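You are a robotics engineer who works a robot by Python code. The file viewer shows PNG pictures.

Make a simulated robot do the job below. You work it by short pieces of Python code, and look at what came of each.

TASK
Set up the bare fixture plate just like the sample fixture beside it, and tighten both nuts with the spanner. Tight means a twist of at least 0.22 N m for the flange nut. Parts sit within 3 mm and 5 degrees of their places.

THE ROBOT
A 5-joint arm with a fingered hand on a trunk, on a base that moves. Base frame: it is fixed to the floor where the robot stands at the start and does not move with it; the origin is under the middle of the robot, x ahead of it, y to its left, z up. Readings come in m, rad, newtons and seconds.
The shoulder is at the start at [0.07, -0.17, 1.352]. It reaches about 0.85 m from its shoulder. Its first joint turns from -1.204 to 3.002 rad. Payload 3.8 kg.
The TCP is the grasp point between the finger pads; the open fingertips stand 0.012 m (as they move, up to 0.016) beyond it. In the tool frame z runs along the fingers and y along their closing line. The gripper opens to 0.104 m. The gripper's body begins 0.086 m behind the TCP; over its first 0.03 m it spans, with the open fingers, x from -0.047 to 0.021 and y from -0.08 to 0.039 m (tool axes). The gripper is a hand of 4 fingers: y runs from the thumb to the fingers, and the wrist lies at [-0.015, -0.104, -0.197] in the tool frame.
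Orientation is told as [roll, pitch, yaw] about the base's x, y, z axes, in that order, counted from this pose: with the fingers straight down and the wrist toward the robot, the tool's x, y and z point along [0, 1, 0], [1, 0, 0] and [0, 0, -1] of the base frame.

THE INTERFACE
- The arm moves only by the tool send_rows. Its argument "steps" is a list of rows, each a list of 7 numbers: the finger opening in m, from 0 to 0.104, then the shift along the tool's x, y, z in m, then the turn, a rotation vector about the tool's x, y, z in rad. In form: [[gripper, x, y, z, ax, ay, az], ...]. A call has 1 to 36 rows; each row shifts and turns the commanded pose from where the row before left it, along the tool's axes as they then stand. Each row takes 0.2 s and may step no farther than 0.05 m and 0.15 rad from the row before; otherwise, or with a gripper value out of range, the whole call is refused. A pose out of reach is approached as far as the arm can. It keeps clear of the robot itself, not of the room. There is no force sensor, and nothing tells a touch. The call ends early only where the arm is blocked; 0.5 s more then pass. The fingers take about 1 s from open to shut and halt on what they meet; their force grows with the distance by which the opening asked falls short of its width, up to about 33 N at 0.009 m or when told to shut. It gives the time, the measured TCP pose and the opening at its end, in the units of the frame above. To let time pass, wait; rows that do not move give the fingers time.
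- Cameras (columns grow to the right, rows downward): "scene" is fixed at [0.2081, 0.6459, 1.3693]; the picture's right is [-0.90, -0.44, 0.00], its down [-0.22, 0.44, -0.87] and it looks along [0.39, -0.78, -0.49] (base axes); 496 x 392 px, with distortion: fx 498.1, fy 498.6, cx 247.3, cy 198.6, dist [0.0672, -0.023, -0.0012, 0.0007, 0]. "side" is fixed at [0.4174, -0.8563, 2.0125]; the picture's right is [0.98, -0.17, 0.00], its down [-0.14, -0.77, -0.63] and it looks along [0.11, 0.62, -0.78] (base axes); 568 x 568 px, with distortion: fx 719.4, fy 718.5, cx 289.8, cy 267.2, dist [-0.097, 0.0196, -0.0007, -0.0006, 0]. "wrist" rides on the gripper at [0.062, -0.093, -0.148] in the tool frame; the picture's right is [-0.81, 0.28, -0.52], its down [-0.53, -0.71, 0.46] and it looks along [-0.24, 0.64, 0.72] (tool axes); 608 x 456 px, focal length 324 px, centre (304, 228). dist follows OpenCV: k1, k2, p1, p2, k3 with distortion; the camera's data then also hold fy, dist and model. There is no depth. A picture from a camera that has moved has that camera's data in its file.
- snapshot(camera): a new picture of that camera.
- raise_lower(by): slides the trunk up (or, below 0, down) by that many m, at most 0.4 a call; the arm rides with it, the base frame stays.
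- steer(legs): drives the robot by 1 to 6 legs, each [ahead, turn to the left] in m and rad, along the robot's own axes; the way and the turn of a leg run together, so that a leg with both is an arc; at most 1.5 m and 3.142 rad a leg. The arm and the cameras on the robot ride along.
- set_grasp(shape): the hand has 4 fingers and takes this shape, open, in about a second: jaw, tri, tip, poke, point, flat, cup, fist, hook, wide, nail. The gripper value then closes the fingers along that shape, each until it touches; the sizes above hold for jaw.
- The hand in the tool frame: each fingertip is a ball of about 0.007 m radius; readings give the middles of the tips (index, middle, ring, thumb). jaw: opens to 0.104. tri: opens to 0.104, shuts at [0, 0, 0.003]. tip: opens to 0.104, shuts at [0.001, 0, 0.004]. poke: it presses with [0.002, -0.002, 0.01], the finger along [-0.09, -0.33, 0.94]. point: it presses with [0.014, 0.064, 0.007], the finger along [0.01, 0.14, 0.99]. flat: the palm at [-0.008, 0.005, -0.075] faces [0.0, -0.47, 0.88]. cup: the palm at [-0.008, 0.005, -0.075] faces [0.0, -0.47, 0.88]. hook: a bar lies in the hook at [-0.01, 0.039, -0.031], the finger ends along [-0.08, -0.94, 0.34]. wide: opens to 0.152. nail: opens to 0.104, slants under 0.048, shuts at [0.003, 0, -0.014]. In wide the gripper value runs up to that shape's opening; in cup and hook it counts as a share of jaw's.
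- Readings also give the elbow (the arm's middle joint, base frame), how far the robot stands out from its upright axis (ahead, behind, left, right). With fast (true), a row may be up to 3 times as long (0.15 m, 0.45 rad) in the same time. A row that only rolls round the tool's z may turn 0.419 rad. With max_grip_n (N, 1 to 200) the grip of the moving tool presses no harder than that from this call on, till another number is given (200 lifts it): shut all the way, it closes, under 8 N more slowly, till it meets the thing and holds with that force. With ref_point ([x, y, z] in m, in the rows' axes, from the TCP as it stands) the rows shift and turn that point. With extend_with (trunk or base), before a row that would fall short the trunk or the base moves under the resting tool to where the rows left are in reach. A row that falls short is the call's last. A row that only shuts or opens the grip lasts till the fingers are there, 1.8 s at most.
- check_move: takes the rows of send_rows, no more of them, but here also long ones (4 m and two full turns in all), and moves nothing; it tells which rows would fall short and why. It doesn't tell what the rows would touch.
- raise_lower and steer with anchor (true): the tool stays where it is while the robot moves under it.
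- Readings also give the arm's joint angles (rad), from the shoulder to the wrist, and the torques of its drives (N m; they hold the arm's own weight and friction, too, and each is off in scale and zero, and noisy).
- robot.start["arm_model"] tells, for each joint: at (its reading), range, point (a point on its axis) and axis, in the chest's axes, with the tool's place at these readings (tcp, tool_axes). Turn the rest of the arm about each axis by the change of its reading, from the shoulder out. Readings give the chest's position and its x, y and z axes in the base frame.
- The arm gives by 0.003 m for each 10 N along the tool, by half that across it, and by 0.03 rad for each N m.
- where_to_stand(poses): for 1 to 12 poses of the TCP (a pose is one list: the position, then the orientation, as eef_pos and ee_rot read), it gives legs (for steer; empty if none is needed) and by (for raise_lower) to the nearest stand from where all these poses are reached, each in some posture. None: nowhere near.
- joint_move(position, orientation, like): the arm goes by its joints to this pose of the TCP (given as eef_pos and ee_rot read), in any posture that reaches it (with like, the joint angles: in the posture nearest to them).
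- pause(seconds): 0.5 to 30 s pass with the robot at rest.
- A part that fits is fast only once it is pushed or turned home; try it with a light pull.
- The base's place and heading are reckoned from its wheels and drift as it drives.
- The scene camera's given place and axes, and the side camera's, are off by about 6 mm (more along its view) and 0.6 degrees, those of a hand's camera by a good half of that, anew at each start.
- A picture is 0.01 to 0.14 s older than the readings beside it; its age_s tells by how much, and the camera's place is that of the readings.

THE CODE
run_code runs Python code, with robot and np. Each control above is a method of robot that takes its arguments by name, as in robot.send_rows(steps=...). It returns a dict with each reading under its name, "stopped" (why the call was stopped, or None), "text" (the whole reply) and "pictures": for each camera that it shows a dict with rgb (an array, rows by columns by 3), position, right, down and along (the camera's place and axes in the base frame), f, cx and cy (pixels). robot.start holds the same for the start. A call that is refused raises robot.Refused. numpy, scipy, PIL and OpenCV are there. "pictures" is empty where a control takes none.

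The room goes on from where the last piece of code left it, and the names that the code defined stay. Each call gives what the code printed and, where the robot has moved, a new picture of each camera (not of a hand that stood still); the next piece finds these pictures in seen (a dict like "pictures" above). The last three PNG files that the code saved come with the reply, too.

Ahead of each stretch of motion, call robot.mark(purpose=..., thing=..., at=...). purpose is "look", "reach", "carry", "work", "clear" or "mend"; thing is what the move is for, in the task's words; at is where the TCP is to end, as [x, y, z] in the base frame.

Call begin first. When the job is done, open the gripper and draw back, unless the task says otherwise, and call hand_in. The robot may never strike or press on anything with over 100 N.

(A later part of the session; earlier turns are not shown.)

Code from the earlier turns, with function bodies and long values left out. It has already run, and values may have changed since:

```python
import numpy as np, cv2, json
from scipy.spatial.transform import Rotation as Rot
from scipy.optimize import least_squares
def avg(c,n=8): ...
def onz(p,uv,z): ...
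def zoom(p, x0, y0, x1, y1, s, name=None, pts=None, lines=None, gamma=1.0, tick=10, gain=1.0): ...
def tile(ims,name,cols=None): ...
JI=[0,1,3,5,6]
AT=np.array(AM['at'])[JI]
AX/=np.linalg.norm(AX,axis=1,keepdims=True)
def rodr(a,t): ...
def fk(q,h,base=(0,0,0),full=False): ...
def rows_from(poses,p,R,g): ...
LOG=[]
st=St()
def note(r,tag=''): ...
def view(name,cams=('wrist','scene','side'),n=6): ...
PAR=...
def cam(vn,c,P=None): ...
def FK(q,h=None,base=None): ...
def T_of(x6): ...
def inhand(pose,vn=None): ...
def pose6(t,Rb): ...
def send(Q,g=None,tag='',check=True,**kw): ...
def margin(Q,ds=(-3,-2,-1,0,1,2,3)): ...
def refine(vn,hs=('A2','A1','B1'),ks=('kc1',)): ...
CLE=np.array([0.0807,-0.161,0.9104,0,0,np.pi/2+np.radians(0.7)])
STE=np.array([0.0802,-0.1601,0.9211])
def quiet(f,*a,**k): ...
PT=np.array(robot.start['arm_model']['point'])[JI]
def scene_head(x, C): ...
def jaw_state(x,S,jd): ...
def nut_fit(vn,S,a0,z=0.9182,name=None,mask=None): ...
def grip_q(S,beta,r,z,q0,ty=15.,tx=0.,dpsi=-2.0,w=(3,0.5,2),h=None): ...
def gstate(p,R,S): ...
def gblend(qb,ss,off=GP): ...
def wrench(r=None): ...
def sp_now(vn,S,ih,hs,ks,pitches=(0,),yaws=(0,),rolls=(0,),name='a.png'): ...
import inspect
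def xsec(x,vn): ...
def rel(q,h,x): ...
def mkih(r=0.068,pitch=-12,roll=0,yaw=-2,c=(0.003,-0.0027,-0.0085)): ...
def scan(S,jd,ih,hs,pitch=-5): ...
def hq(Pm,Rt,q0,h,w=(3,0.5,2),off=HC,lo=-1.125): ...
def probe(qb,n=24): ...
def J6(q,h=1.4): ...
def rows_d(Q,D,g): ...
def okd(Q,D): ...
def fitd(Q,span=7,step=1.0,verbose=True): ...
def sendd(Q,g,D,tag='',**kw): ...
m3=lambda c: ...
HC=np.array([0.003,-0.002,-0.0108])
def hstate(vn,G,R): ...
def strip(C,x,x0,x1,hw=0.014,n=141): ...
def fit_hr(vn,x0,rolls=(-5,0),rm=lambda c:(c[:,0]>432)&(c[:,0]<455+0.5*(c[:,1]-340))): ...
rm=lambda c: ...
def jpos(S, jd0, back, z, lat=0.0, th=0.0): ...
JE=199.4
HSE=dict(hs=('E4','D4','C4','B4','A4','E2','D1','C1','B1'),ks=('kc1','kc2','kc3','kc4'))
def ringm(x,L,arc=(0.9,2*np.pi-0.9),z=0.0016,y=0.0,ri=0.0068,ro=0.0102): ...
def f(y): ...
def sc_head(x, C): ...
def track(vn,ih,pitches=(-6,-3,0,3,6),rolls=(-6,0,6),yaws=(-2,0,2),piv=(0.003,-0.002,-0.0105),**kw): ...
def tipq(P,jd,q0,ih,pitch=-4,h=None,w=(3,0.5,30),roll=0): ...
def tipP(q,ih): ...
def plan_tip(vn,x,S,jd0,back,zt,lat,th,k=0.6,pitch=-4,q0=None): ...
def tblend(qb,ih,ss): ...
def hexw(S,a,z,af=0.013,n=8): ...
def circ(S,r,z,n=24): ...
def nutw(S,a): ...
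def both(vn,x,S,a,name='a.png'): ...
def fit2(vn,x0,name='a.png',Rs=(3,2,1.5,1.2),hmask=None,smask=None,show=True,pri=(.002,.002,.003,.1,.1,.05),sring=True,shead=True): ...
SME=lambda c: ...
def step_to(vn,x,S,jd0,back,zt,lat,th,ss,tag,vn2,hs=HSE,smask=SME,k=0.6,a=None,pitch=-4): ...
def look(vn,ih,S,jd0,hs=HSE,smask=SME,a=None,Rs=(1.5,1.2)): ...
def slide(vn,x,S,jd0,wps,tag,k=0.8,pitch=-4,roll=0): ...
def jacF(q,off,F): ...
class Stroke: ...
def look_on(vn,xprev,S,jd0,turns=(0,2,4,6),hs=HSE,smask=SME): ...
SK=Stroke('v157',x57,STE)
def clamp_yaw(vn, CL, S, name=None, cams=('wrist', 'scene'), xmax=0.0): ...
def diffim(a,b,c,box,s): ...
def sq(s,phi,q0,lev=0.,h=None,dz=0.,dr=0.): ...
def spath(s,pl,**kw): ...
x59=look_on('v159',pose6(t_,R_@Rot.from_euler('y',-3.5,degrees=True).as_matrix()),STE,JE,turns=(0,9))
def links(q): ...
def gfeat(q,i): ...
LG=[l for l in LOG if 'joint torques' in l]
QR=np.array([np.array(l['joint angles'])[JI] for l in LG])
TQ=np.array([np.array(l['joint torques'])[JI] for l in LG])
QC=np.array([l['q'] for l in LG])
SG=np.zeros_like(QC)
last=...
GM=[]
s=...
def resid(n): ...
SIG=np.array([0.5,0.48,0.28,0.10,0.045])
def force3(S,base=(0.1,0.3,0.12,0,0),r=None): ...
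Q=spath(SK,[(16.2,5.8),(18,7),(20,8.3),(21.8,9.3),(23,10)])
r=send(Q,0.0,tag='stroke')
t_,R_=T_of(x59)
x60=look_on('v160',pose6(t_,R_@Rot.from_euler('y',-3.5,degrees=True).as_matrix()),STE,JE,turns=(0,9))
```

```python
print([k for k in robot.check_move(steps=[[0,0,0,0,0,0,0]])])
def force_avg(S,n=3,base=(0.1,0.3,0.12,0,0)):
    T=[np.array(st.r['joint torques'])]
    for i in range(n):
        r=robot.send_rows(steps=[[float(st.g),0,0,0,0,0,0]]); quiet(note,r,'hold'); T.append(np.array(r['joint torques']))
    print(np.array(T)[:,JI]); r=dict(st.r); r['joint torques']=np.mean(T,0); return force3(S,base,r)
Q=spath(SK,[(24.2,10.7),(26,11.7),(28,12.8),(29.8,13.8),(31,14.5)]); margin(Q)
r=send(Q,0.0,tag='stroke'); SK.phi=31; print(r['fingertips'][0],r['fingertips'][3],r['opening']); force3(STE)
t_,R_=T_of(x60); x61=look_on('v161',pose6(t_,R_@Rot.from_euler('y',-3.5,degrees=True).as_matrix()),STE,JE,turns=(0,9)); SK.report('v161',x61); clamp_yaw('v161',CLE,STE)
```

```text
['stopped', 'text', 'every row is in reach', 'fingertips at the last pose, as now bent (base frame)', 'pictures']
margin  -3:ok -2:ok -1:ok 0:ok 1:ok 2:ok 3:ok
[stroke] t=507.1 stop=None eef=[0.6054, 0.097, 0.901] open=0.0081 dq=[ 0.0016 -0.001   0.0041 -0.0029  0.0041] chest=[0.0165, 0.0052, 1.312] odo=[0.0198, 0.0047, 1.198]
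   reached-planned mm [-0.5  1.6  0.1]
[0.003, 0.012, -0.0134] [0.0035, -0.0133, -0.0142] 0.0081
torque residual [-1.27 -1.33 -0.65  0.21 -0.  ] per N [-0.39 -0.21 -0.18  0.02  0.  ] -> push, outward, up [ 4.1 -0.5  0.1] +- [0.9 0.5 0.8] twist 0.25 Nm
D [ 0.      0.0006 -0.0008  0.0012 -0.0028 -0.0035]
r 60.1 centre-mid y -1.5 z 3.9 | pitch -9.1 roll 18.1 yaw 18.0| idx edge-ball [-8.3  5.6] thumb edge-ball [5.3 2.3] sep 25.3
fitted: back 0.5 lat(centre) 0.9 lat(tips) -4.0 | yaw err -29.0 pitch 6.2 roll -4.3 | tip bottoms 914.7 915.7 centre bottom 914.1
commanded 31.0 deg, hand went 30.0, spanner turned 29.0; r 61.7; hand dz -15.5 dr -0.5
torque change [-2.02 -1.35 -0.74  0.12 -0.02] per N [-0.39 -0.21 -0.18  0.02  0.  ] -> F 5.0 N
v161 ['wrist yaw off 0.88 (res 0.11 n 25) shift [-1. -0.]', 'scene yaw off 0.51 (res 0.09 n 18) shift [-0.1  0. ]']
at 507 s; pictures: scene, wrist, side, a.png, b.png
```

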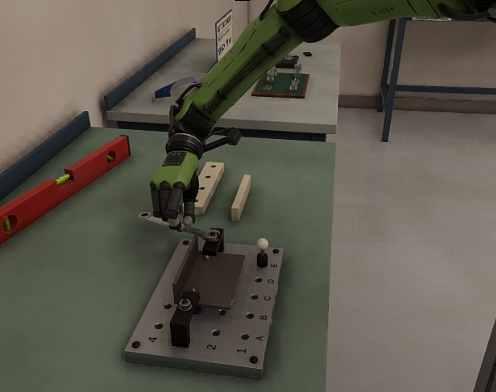

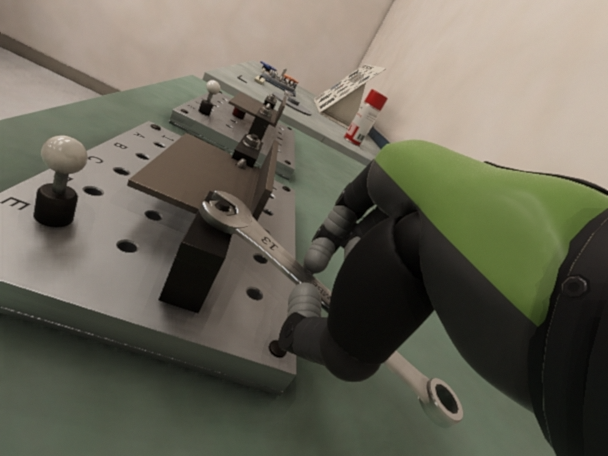

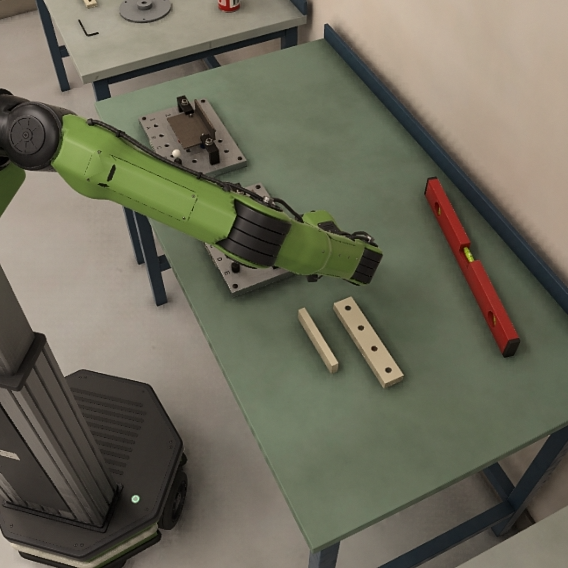

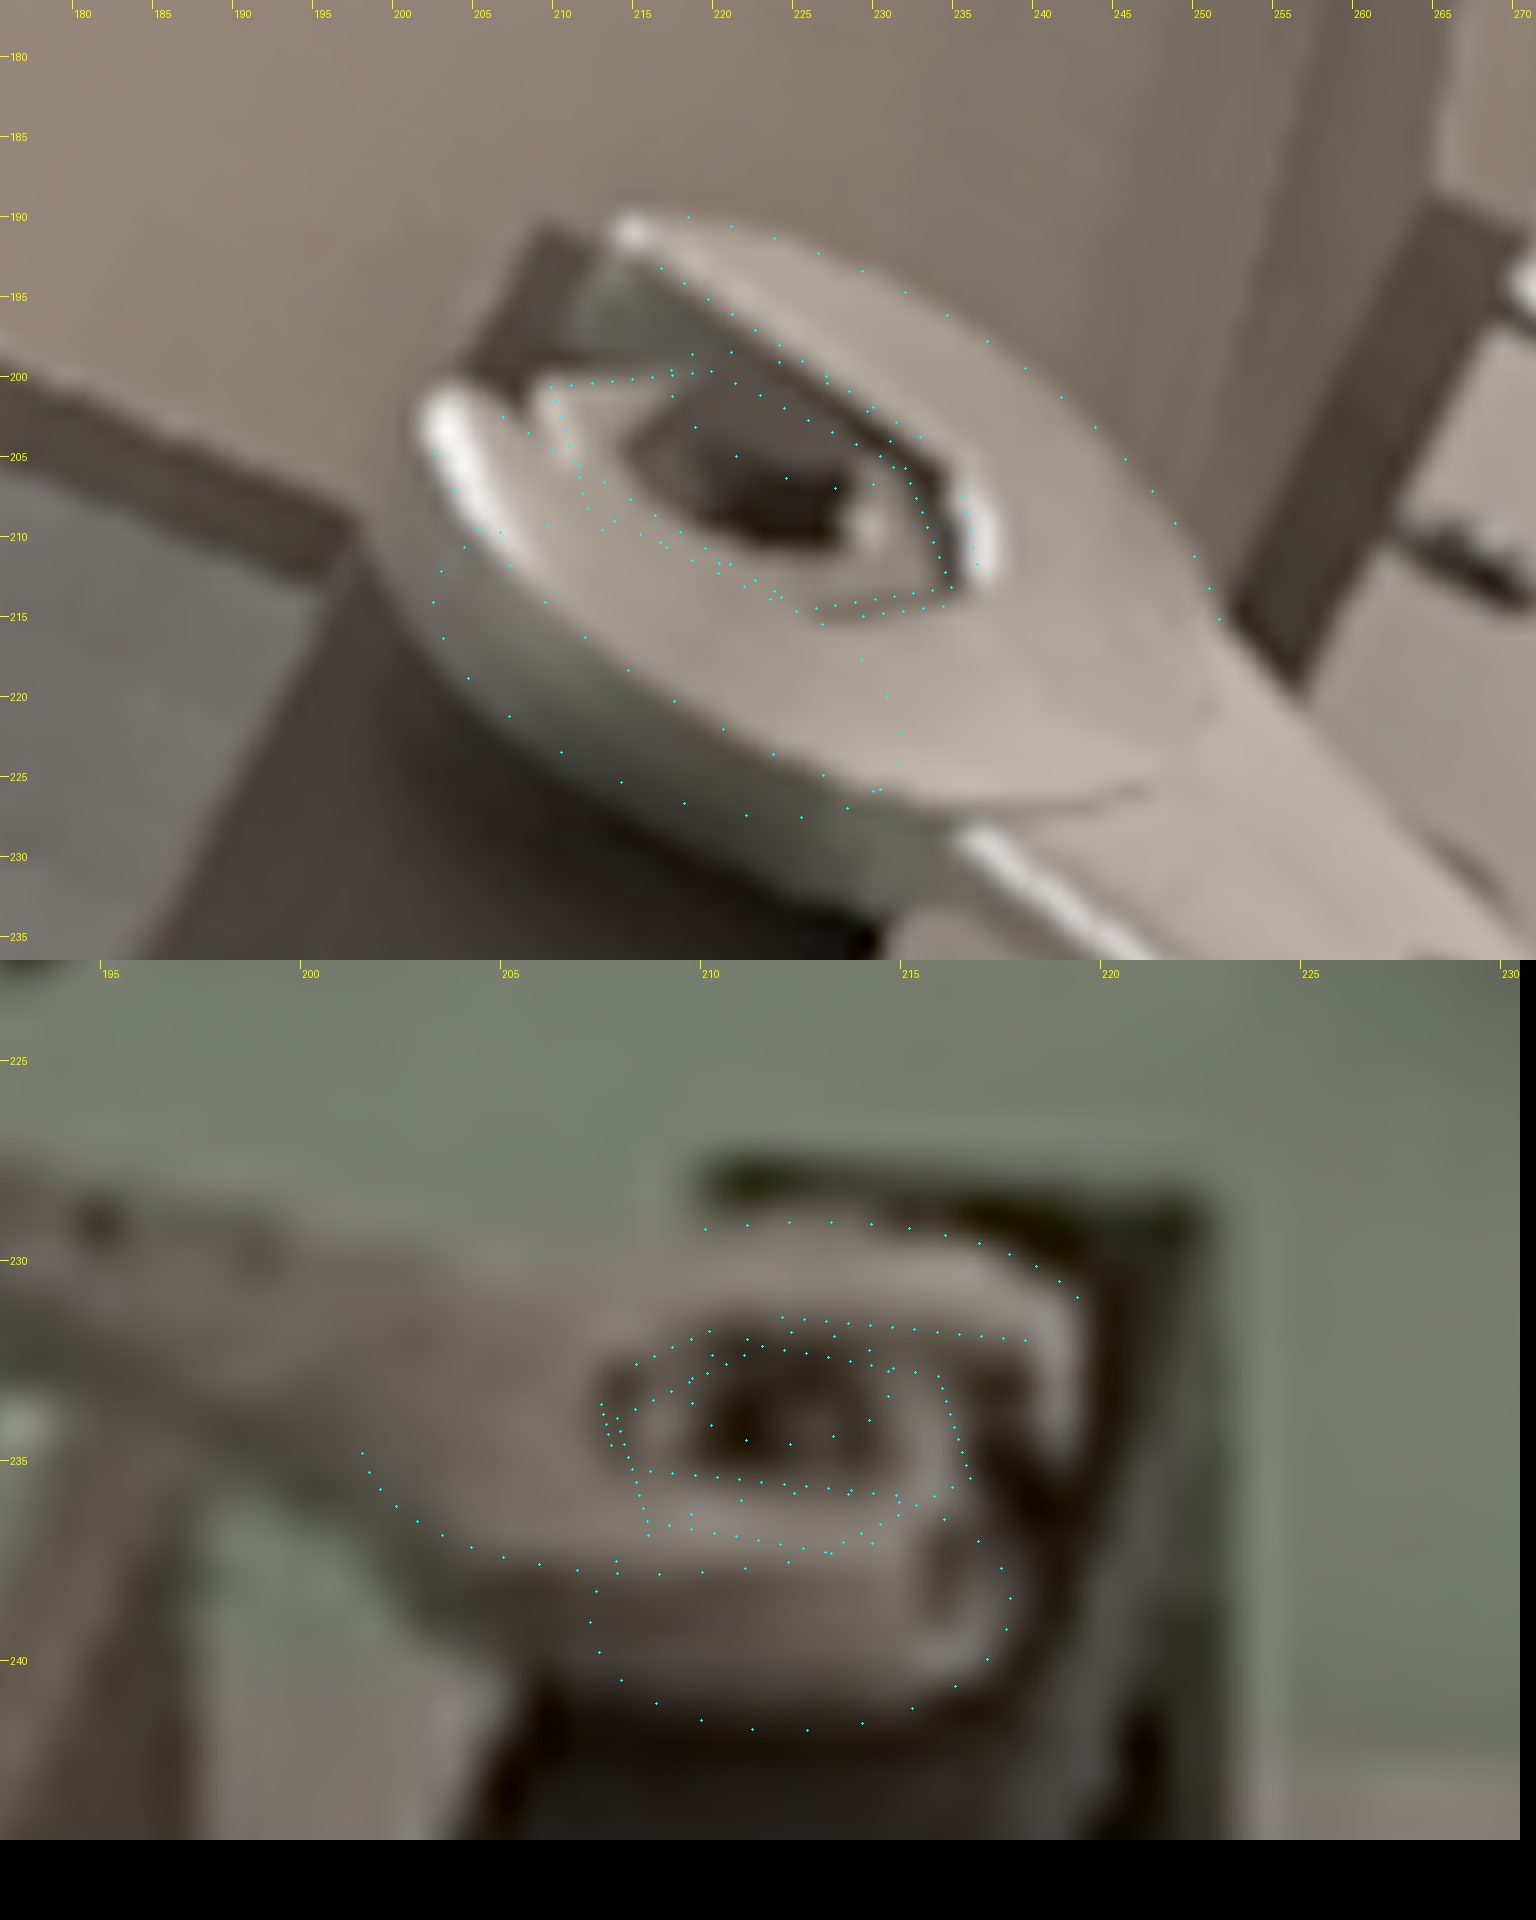

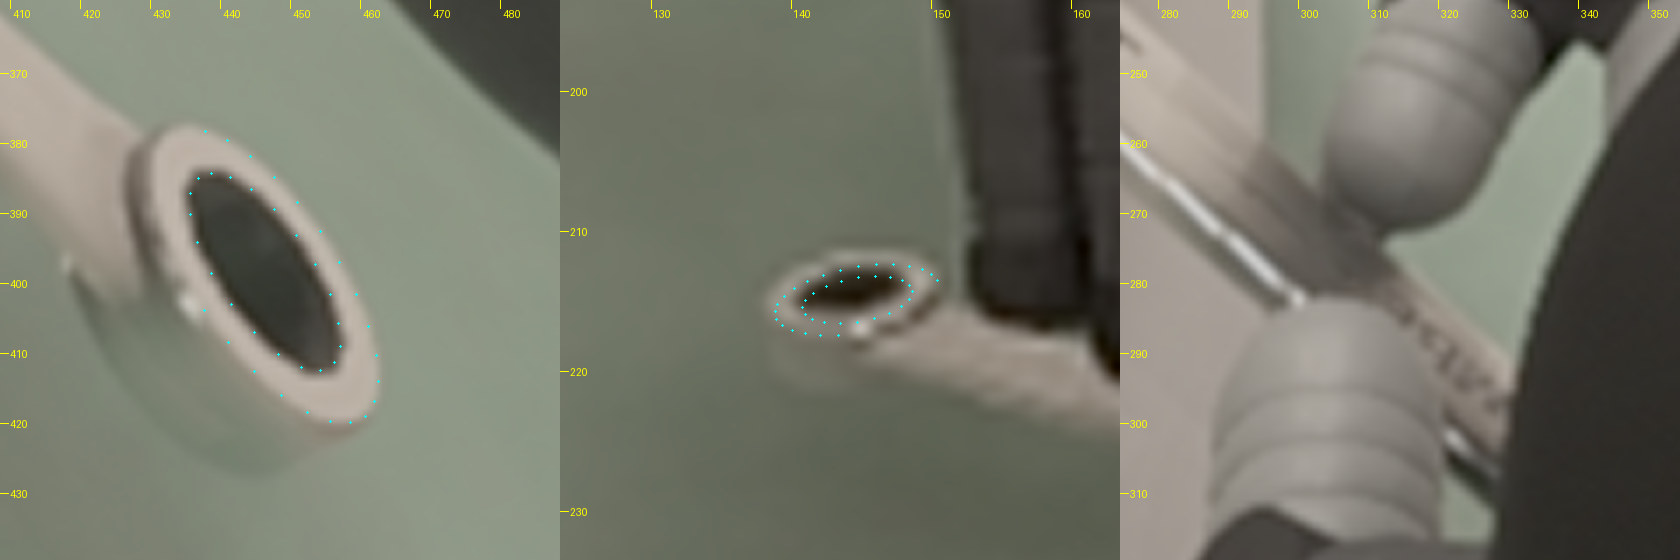

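```python
F=force_avg(STE,5); print(st.r['time'],st.r['opening'],st.r['fingertips'][0],st.r['fingertips'][3])
TL=np.mean([np.array(l['joint torques'])[JI] for l in LOG[-6:]],0); print(TL,np.std([np.array(l['joint torques'])[JI] for l in LOG[-6:]],0,ddof=1))
```

```text
[[ 0.23 10.35 -1.39  0.92  0.08]
 [-0.14 10.52 -1.12  0.88  0.03]
 [-0.2  10.43 -1.03  0.93  0.06]
 [-0.31 10.53 -1.07  0.92  0.1 ]
 [-0.22 10.56 -1.23  0.93  0.06]
 [ 0.12 10.54 -1.01  0.95  0.07]]
torque residual [-1.59 -1.19 -0.4   0.22 -0.02] per N [-0.39 -0.21 -0.18  0.02  0.  ] -> push, outward, up [ 3.9 -0.8 -0.2] +- [0.9 0.5 0.8] twist 0.24 Nm
508.6 0.0081 [0.003, 0.012, -0.0134] [0.0035, -0.0133, -0.0142]
[-0.0867 10.4883 -1.1417  0.9217  0.0667] [0.2128 0.0813 0.1448 0.0232 0.0234]
at 509 s; pictures: scene, wrist, side
```

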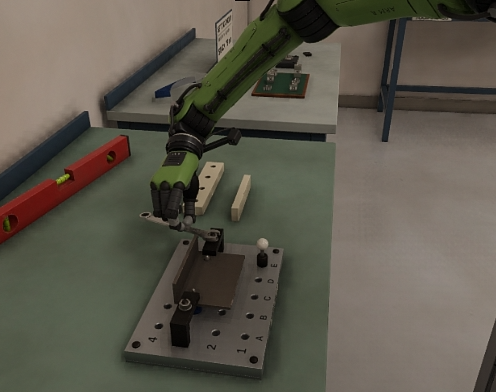

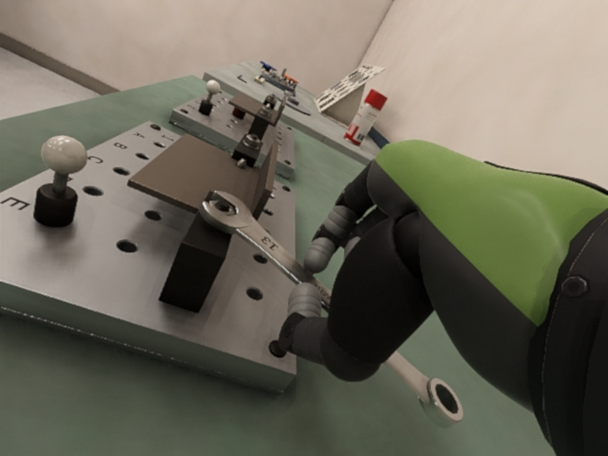

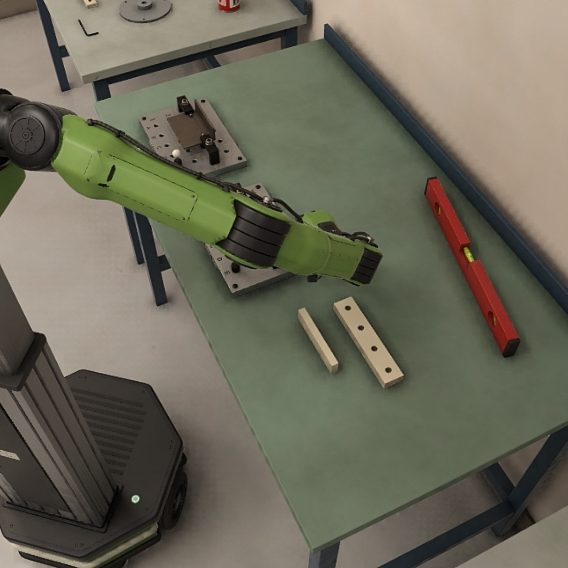

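```python
def nq(P,n,nt,q0,h=None):
    def f(q): p,R=FK(q,h); return np.r_[(p+R@HC-P)*1000,(R@nt-n)*10]
    return least_squares(f,q0,xtol=1e-11,ftol=1e-11).x
def withdraw(s,pl,jd,ds=(1.5,4.5,9,14,18,20),rise=0.06):
    Q=list(spath(s,pl)); p,R=FK(Q[-1]); P=p+R@HC; n=R@s.nt; e=np.array([np.cos(np.radians(jd)),np.sin(np.radians(jd)),0])
    for d in ds: Q.append(nq(P-e*d/1000+[0,0,rise*d/1000],n,s.nt,Q[-1]))
    return np.array(Q)
Q=withdraw(SK,[(29.8,14.2),(28,13.6),(26.7,13.2),(26.5,13)],172.9); margin(Q); print([round(SK.hyaw(q),1) for q in Q])
r=send(Q,0.0,tag='jaw off'); print(r['fingertips'][0],r['fingertips'][3],r['opening']); force3(STE)
view('v162'); quiet(refine,'v162',**HSE); print(PAR['Dv162'])
ih=inhand(x61,'v161'); x62=track('v162',ih,pitches=(-6,-3,0,3,6,9),rolls=(-4,0,4,8),yaws=(2,0,-2,-4,-6,-8,-10,-12,-14),smask=SME); print(jaw_state(x62,STE,172.9)); both('v162',x62,STE,22.9)
nut_fit('v162',STE,22.9); clamp_yaw('v162',CLE,STE)
```

```text
margin  -3:ok -2:ok -1:ok 0:ok 1:ok 2:ok 3:ok
[np.float64(-12.5), np.float64(-12.1), np.float64(-11.8), np.float64(-11.6), np.float64(-11.9), np.float64(-12.6), np.float64(-13.6), np.float64(-14.8), np.float64(-15.8), np.float64(-16.2)]
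[jaw off] t=511.1 stop=None eef=[0.6264, 0.1044, 0.9043] open=0.0001 dq=[ 0.0014 -0.0022 -0.002   0.0052  0.    ] chest=[0.0162, 0.0046, 1.312] odo=[0.0198, 0.0046, 1.198]
   reached-planned mm [-0.6 -0.1  0.2]
[0.0035, 0.0056, -0.0147] [0.0023, -0.0088, -0.0152] 0.0001
torque residual [ 0.04  0.43 -0.04 -0.11 -0.05] per N [-0.37 -0.19 -0.24 -0.01 -0.  ] -> push, outward, up [-0.5  0.6 -0.2] +- [0.9 0.5 0.8] twist -0.04 Nm
[-0.0003  0.0004 -0.0009 -0.0001 -0.0028 -0.0028]
v162 res 0.25 n 100 [ 0.1014 -0.1696  0.9107]
   r 58.1 centre-mid y -2.7 z 5.6 | pitch -13.1 roll 23.0 yaw 5.7| idx edge-ball [-3.9  7.9] thumb edge-ball [-1.4  3.2] sep 14.5
back 22.5 lat(centre) 6.8 lat(tips) 7.6 | yaw err 4.2 pitch -2.8 roll 1.2 | tip bottoms 904.7 904.4 centre bottom 905.0
v162 nut offset [-0.28 -0.08] flats 23.1 res 0.12
v162 ['wrist yaw off 0.68 (res 0.13 n 26) shift [-0.5  0.4]', 'scene yaw off 0.64 (res 0.09 n 18) shift [-0.1  0.1]']
at 511 s; pictures: scene, wrist, side, a.png
```

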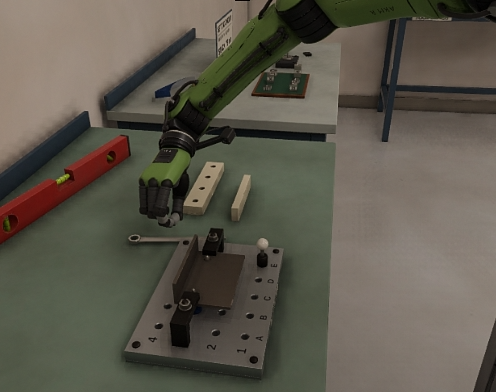

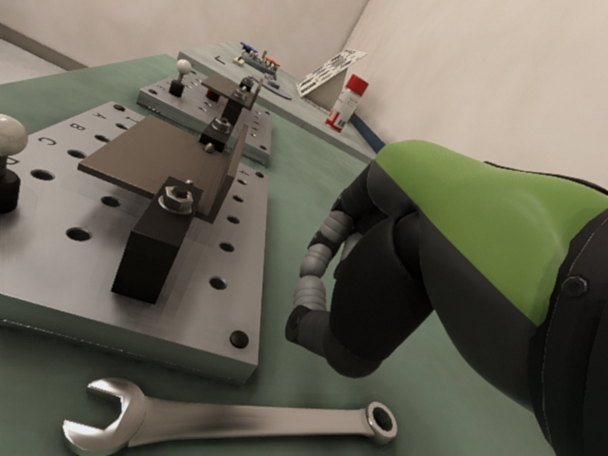

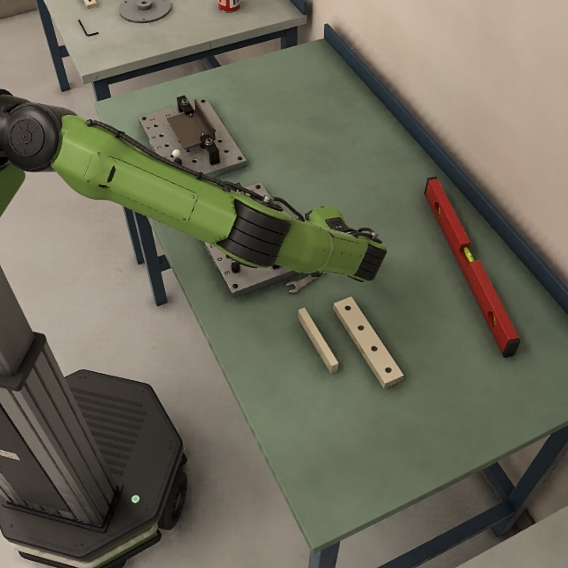

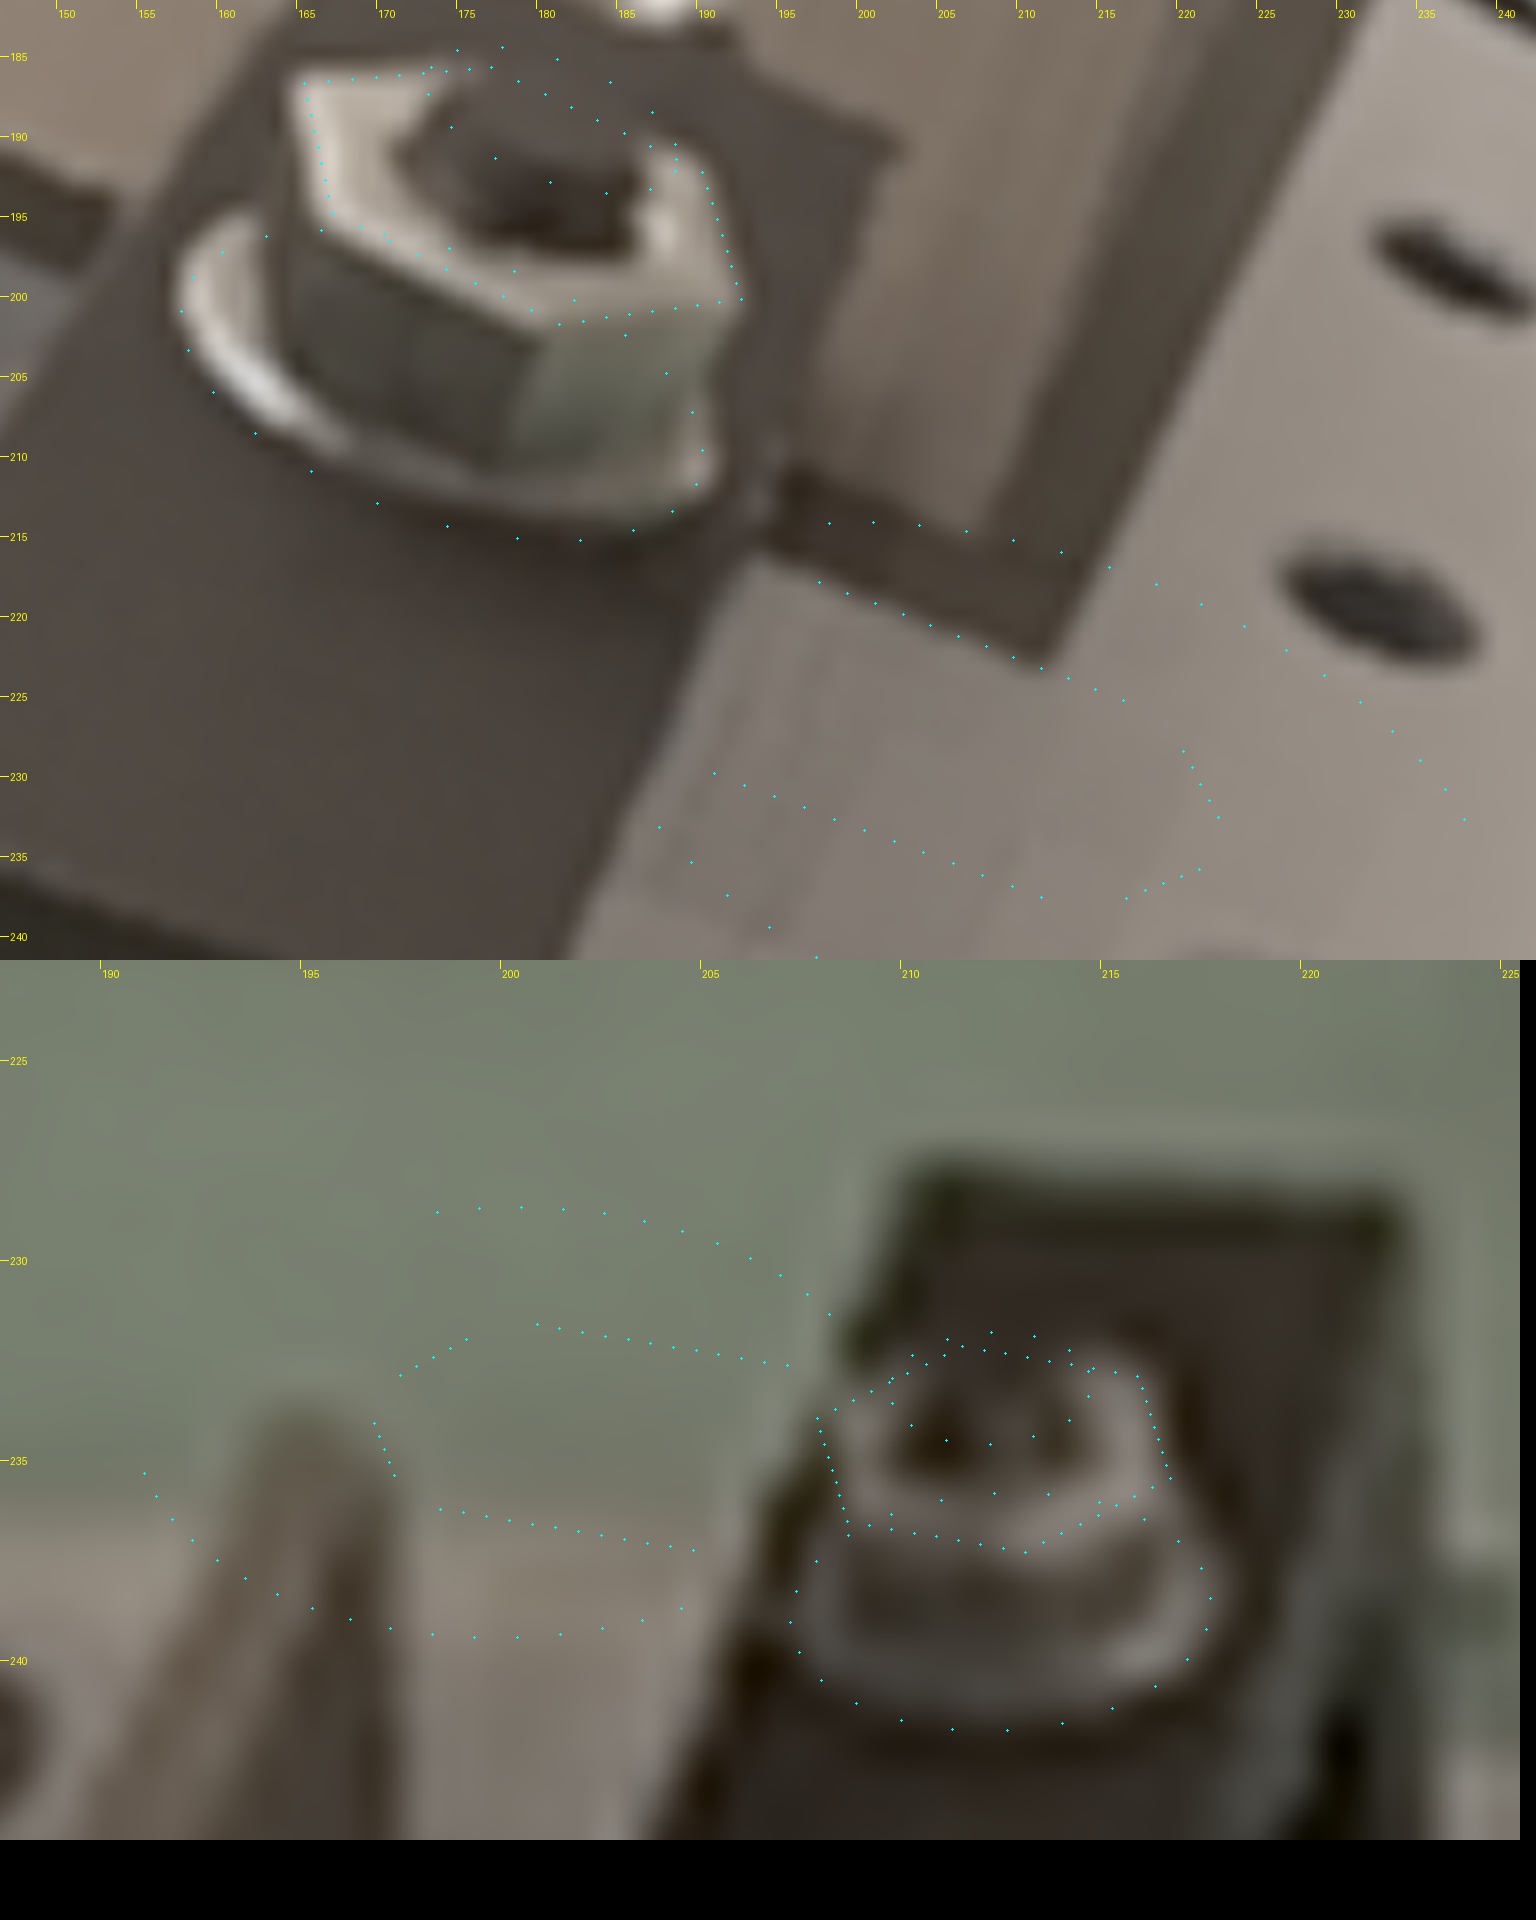

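```python
Cw,Cs,Cd=[cam('v162',c) for c in ('wrist','scene','side')]
zoom(Cw,50,310,410,456,5,'a.png',gamma=.7,tick=10)
tile([zoom(Cs,115,220,235,260,12,gamma=.6),zoom(Cd,265,255,345,305,12,gamma=.6)],'b.png',1)
print(onz(Cw,[(104,413),(381,417)],0.856),onz(Cs,[(135,238)],0.859))
```

```text
[[ 0.0906 -0.2393  0.856 ]
 [ 0.2405 -0.2104  0.856 ]] [[ 0.2366 -0.213   0.859 ]]
at 511 s; pictures: a.png, b.png
```

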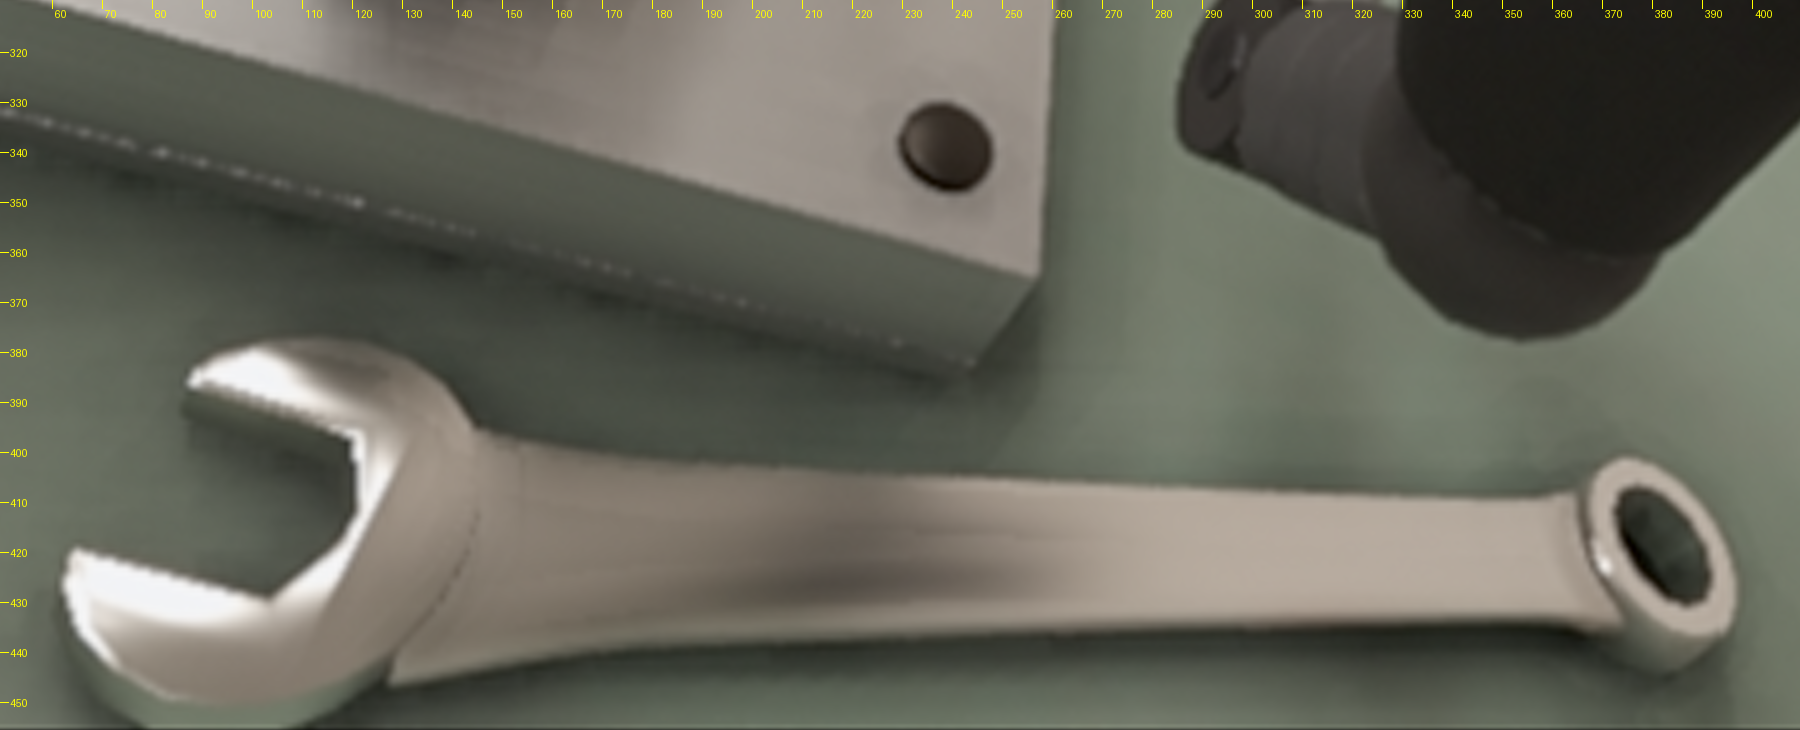

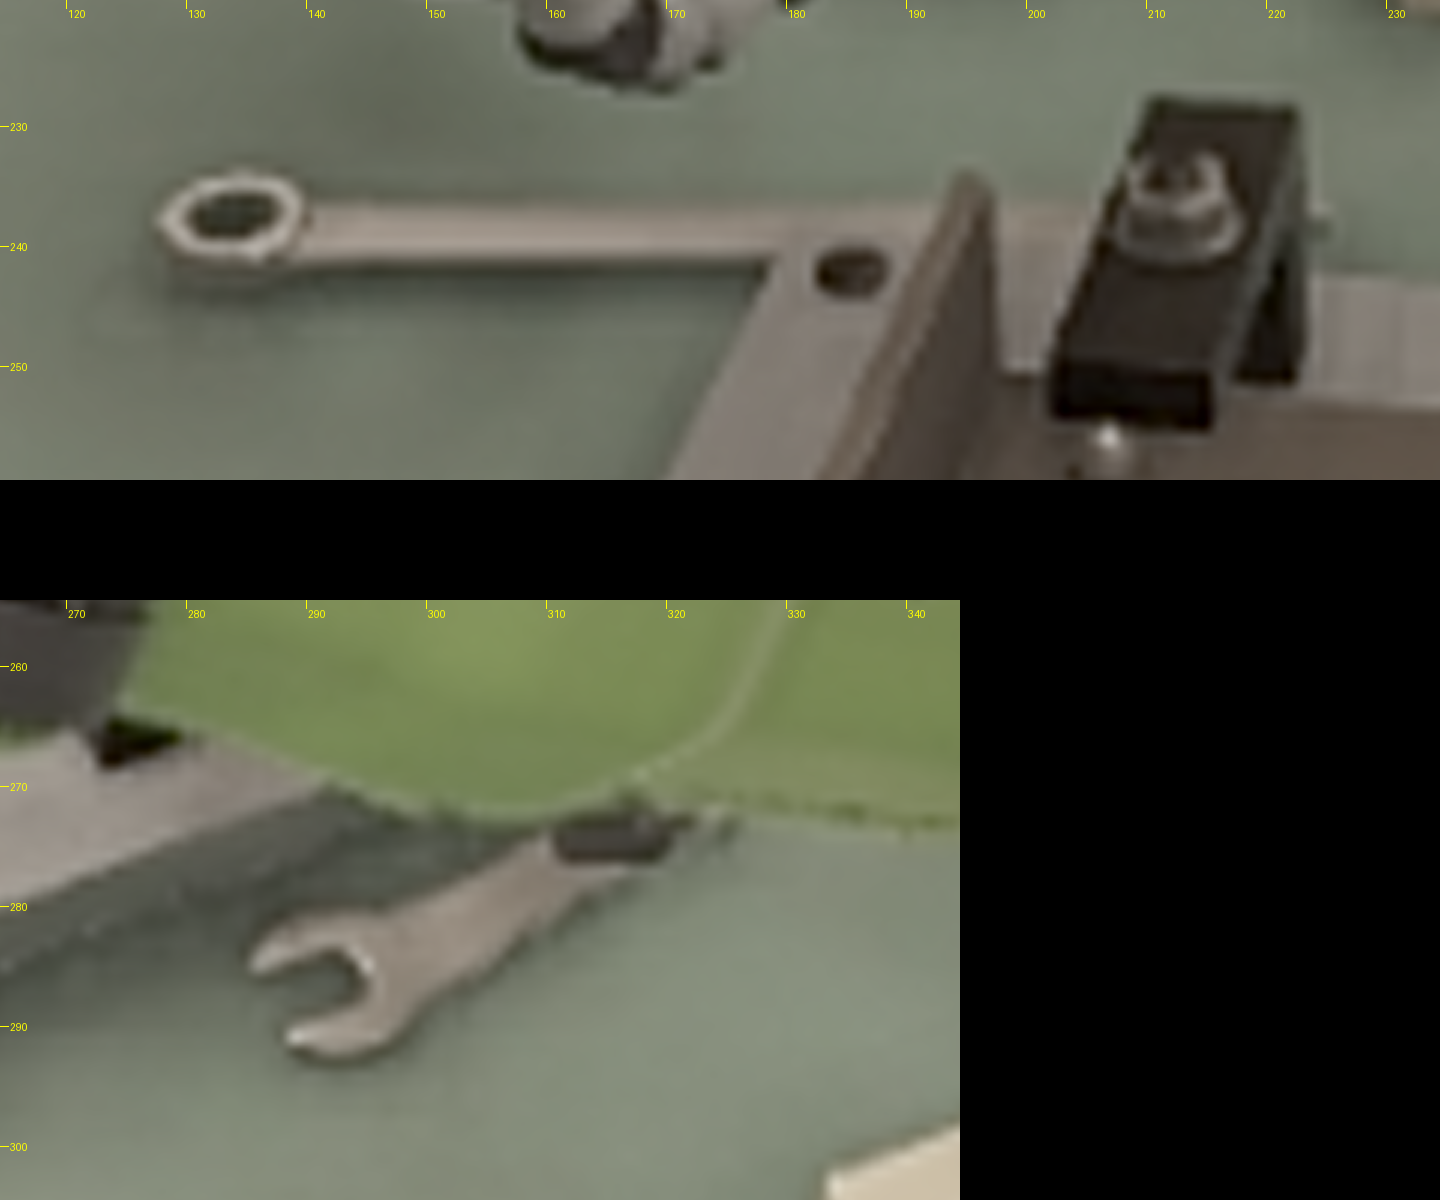

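```python
def ramp(rate,n=36):
    Q=np.tile(st.q,(n,1)); p0,R0_=fk(st.q,st.h); poses=[]; q=st.q.copy()
    # tool position fixed, trunk assumed to rise by rate per row: the arm's own solution gives the orientation change
    P=FK(st.q)[0]+FK(st.q)[1]@HC; nt=SK.nt; nn=FK(st.q)[1]@nt
    for i in range(n):
        h=st.h+rate*(i+1)/1000; q=nq(P,nn,nt,q,h); poses.append(fk(q,h))
    c=robot.check_move(steps=rows_from(poses,*st.cmd,st.g))['text'].split('\n')[0]
    return np.degrees(Rot.from_matrix(poses[-1][1]@R0_.T).as_rotvec()).round(1),c[:260]
for rate in (0.2,0.5,1,2,-0.5,-1): print(rate,ramp(rate))
```

```text
0.2 (array([-0.1,  0.2, -1.9]), 'every row is in reach')
0.5 (array([-0.2,  0.4, -4.7]), 'every row is in reach')
1 (array([-0.5,  0.8, -9.5]), "would fall short: row 16 (row 16: the arm can't take that pose from this posture; short by 0.003 m and 0.017 rad; no clear posture reaches the last pose from here; with extend_with the robot looks for a place from which the rows are in reach)")
2 (array([ -1. ,   1.6, -19.3]), 'every row is in reach')
-0.5 (array([ 0.2, -0.4,  4.6]), 'every row is in reach')
-1 (array([ 0.5, -0.7,  9.1]), 'every row is in reach')
at 511 s; pictures: scene, wrist, side
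```

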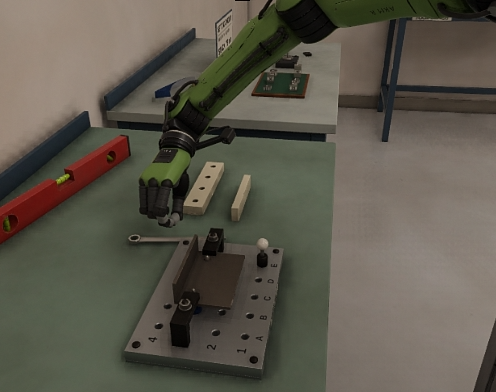

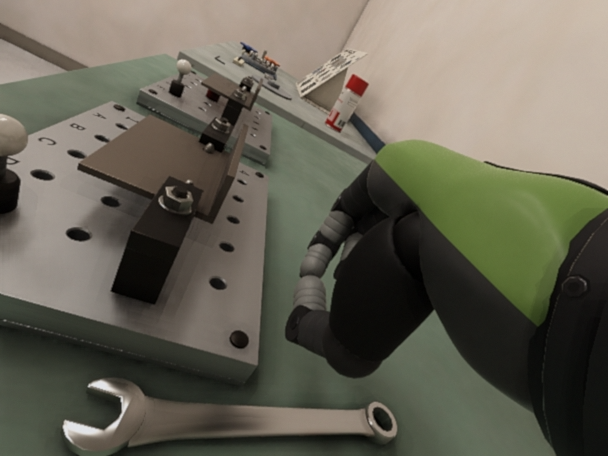

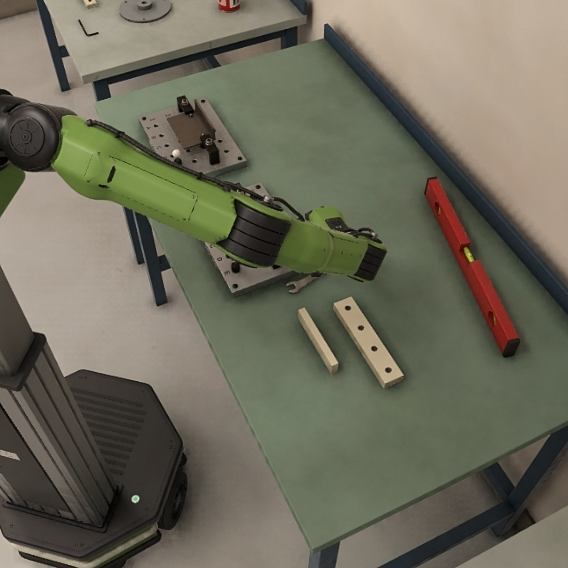

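```python
for rate,n in ((0.7,36),(1.2,36),(1.5,36),(2.5,36),(3,30),(4,25),(5,20),(7.5,14),(10,10),(15,7),(20,5),(-2,36),(-4,25),(-7.5,14),(-15,7)):
    a,c=ramp(rate,n); print(rate,n,a,c[:110])
```

```text
0.7 36 [-0.3  0.5 -6.6] every row is in reach
1.2 36 [ -0.6   0.9 -11.4] every row is in reach
1.5 36 [ -0.7   1.2 -14.4] every row is in reach
2.5 36 [ -1.2   2.  -24.1] every row is in reach
3 30 [ -1.2   2.  -24.1] every row is in reach
4 25 [ -1.4   2.2 -26.7] every row is in reach
5 20 [ -1.4   2.2 -26.7] every row is in reach
7.5 14 [ -1.4   2.3 -28. ] every row is in reach
10 10 [ -1.4   2.2 -26.7] every row is in reach
15 7 [ -1.4   2.3 -28. ] would fall short: row 1, 2, 3, 4, 5, 6, 7 (row 1: the arm can't take that pose from this posture; short by 0.0
20 5 [ -1.4   2.2 -26.7] would fall short: row 1, 2, 3, 4, 5 (row 1: the arm can't take that pose from this posture; short by 0.001 m a
-2 36 [ 0.9 -1.4 17.7] every row is in reach
-4 25 [ 1.2 -2.  24.1] every row is in reach
-7.5 14 [ 1.3 -2.1 25.2] every row is in reach
-15 7 [ 1.3 -2.1 25.2] would fall short: row 1, 2, 3, 4, 5, 6, 7 (row 1: the arm can't take that pose from this posture; short by 0.0
at 511 s; pictures: scene, wrist, side
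```

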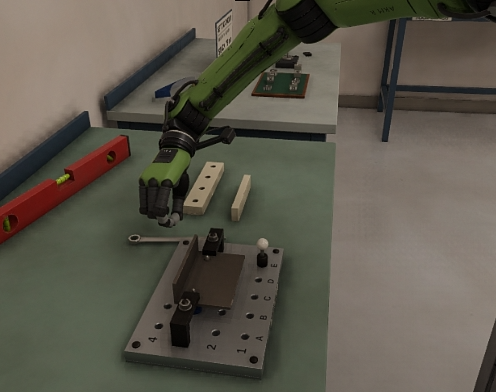

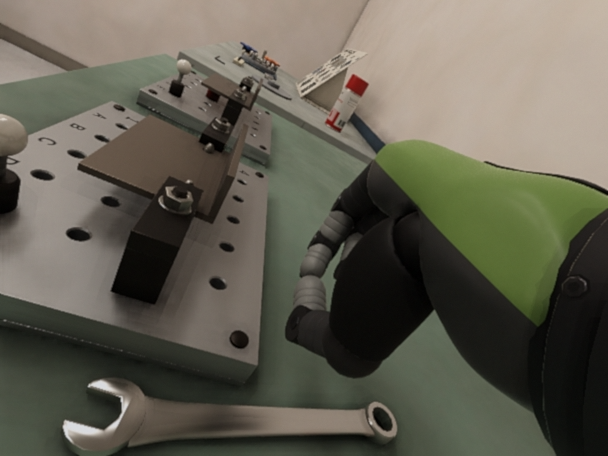

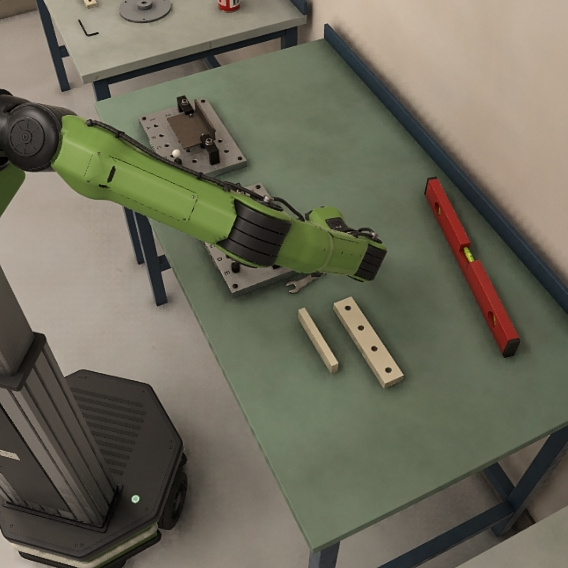

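```python
prev=None
for n,l in enumerate(LOG):
    h=l['chest position'][2]
    if prev is not None and ((abs(h-prev)>0.0012 and 'trunk' not in l['tag']) or l['stopped']): print(n,l['tag'],l['time'],'%.4f -> %.4f'%(prev,h),l['stopped'],(np.array(l['joint angles'])[JI]).round(2),(np.array(l['joint angles'])[JI]-l['q']).round(3))
    prev=h
print([(n,l['tag'],round(l['chest position'][2],3)) for n,l in enumerate(LOG) if 'trunk' in l['tag']])
```

```text
37 seat c1 90.1 1.4280 -> 1.4292 None [-0.14  0.42  1.78 -1.1   0.7 ] [-0.002  0.001  0.007 -0.002  0.003]
50 to nut1 116.3 1.3480 -> 1.3500 None [-0.82  1.51  1.57 -0.27  1.66] [ 0.11  -0.016  0.196 -0.319 -0.072]
54 down nut1 120.5 1.3120 -> 1.3136 None [-0.92  1.52  1.38  0.03  1.72] [-0.006  0.009 -0.     0.005  0.008]
59 over nut1 133.7 1.3185 -> 1.3197 None [-0.93  1.56  1.23  0.44  1.42] [ 0.002 -0.005  0.006 -0.012 -0.006]
60 centre 134.7 1.3197 -> 1.3185 None [-0.93  1.57  1.23  0.44  1.43] [-0.     0.003 -0.001  0.007  0.003]
89 back 211.9 1.4408 -> 1.4421 None [-0.92  1.2   1.61  0.08  0.66] [-0.    -0.002 -0.001  0.004 -0.004]
95 back 229.5 1.4402 -> 1.4415 None [-0.92  1.22  1.61  0.11  0.65] [-0.001 -0.003 -0.003  0.004 -0.003]
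98 back 237.0 1.4415 -> 1.4398 None [-0.92  1.22  1.64 -0.04  1.03] [ 0.     0.001 -0.    -0.004  0.003]
100 twist 5 240.1 1.4398 -> 1.4411 None [-0.84  1.11  1.82 -0.65  1.58] [ 0.005 -0.007 -0.007  0.007 -0.008]
112 nails down 273.6 1.2720 -> 1.2706 None [ 0.8   0.61  0.55 -0.93  0.72] [ 0.005  0.002  0.003 -0.005 -0.003]
121 let go 292.5 1.4654 -> 1.4674 None [-0.08  0.52  1.48 -1.89  2.31] [ 0.002  0.    -0.004 -0.001 -0.001]
157 grip the spanner 427.0 1.2175 -> 1.2161 None [ 0.84  0.52  0.82 -1.12  0.52] [ 0.001  0.002  0.009 -0.005 -0.002]
158 let go 428.4 1.2161 -> 1.2173 None [ 0.86  0.53  0.86 -1.18  0.52] [ 0.006 -0.001 -0.009  0.003 -0.001]
180 to the E3 nut 472.4 1.4357 -> 1.4373 None [-0.96  1.4   1.4   0.26  1.82] [-0.035  0.147  0.007  0.117  0.107]
183 jaw onto the nut 478.2 1.4377 -> 1.4391 None [-0.83  1.13  1.28  0.41  1.63] [ 0.001 -0.002 -0.003 -0.003 -0.003]
185 tilt to the spanner 482.3 1.4387 -> 1.4364 None [-1.08  1.61  1.05  1.02  2.26] [ 0.013 -0.009 -0.048  0.082 -0.002]
[(28, 'trunk', 1.455), (34, 'trunk', 1.429), (41, 'trunk', 1.327), (46, 'trunk', 1.304), (48, 'trunk', 1.348), (53, 'trunk', 1.312), (56, 'trunk', 1.331), (57, 'trunk', 1.318), (61, 'trunk', 1.273), (65, 'trunk', 1.427), (84, 'trunk', 1.442), (110, 'trunk', 1.272), (115, 'trunk', 1.466), (142, 'trunk', 1.218), (164, 'trunk', 1.271), (179, 'trunk', 1.436), (186, 'trunk', 1.312)]
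at 511 s; pictures: none, as the robot has not moved
```

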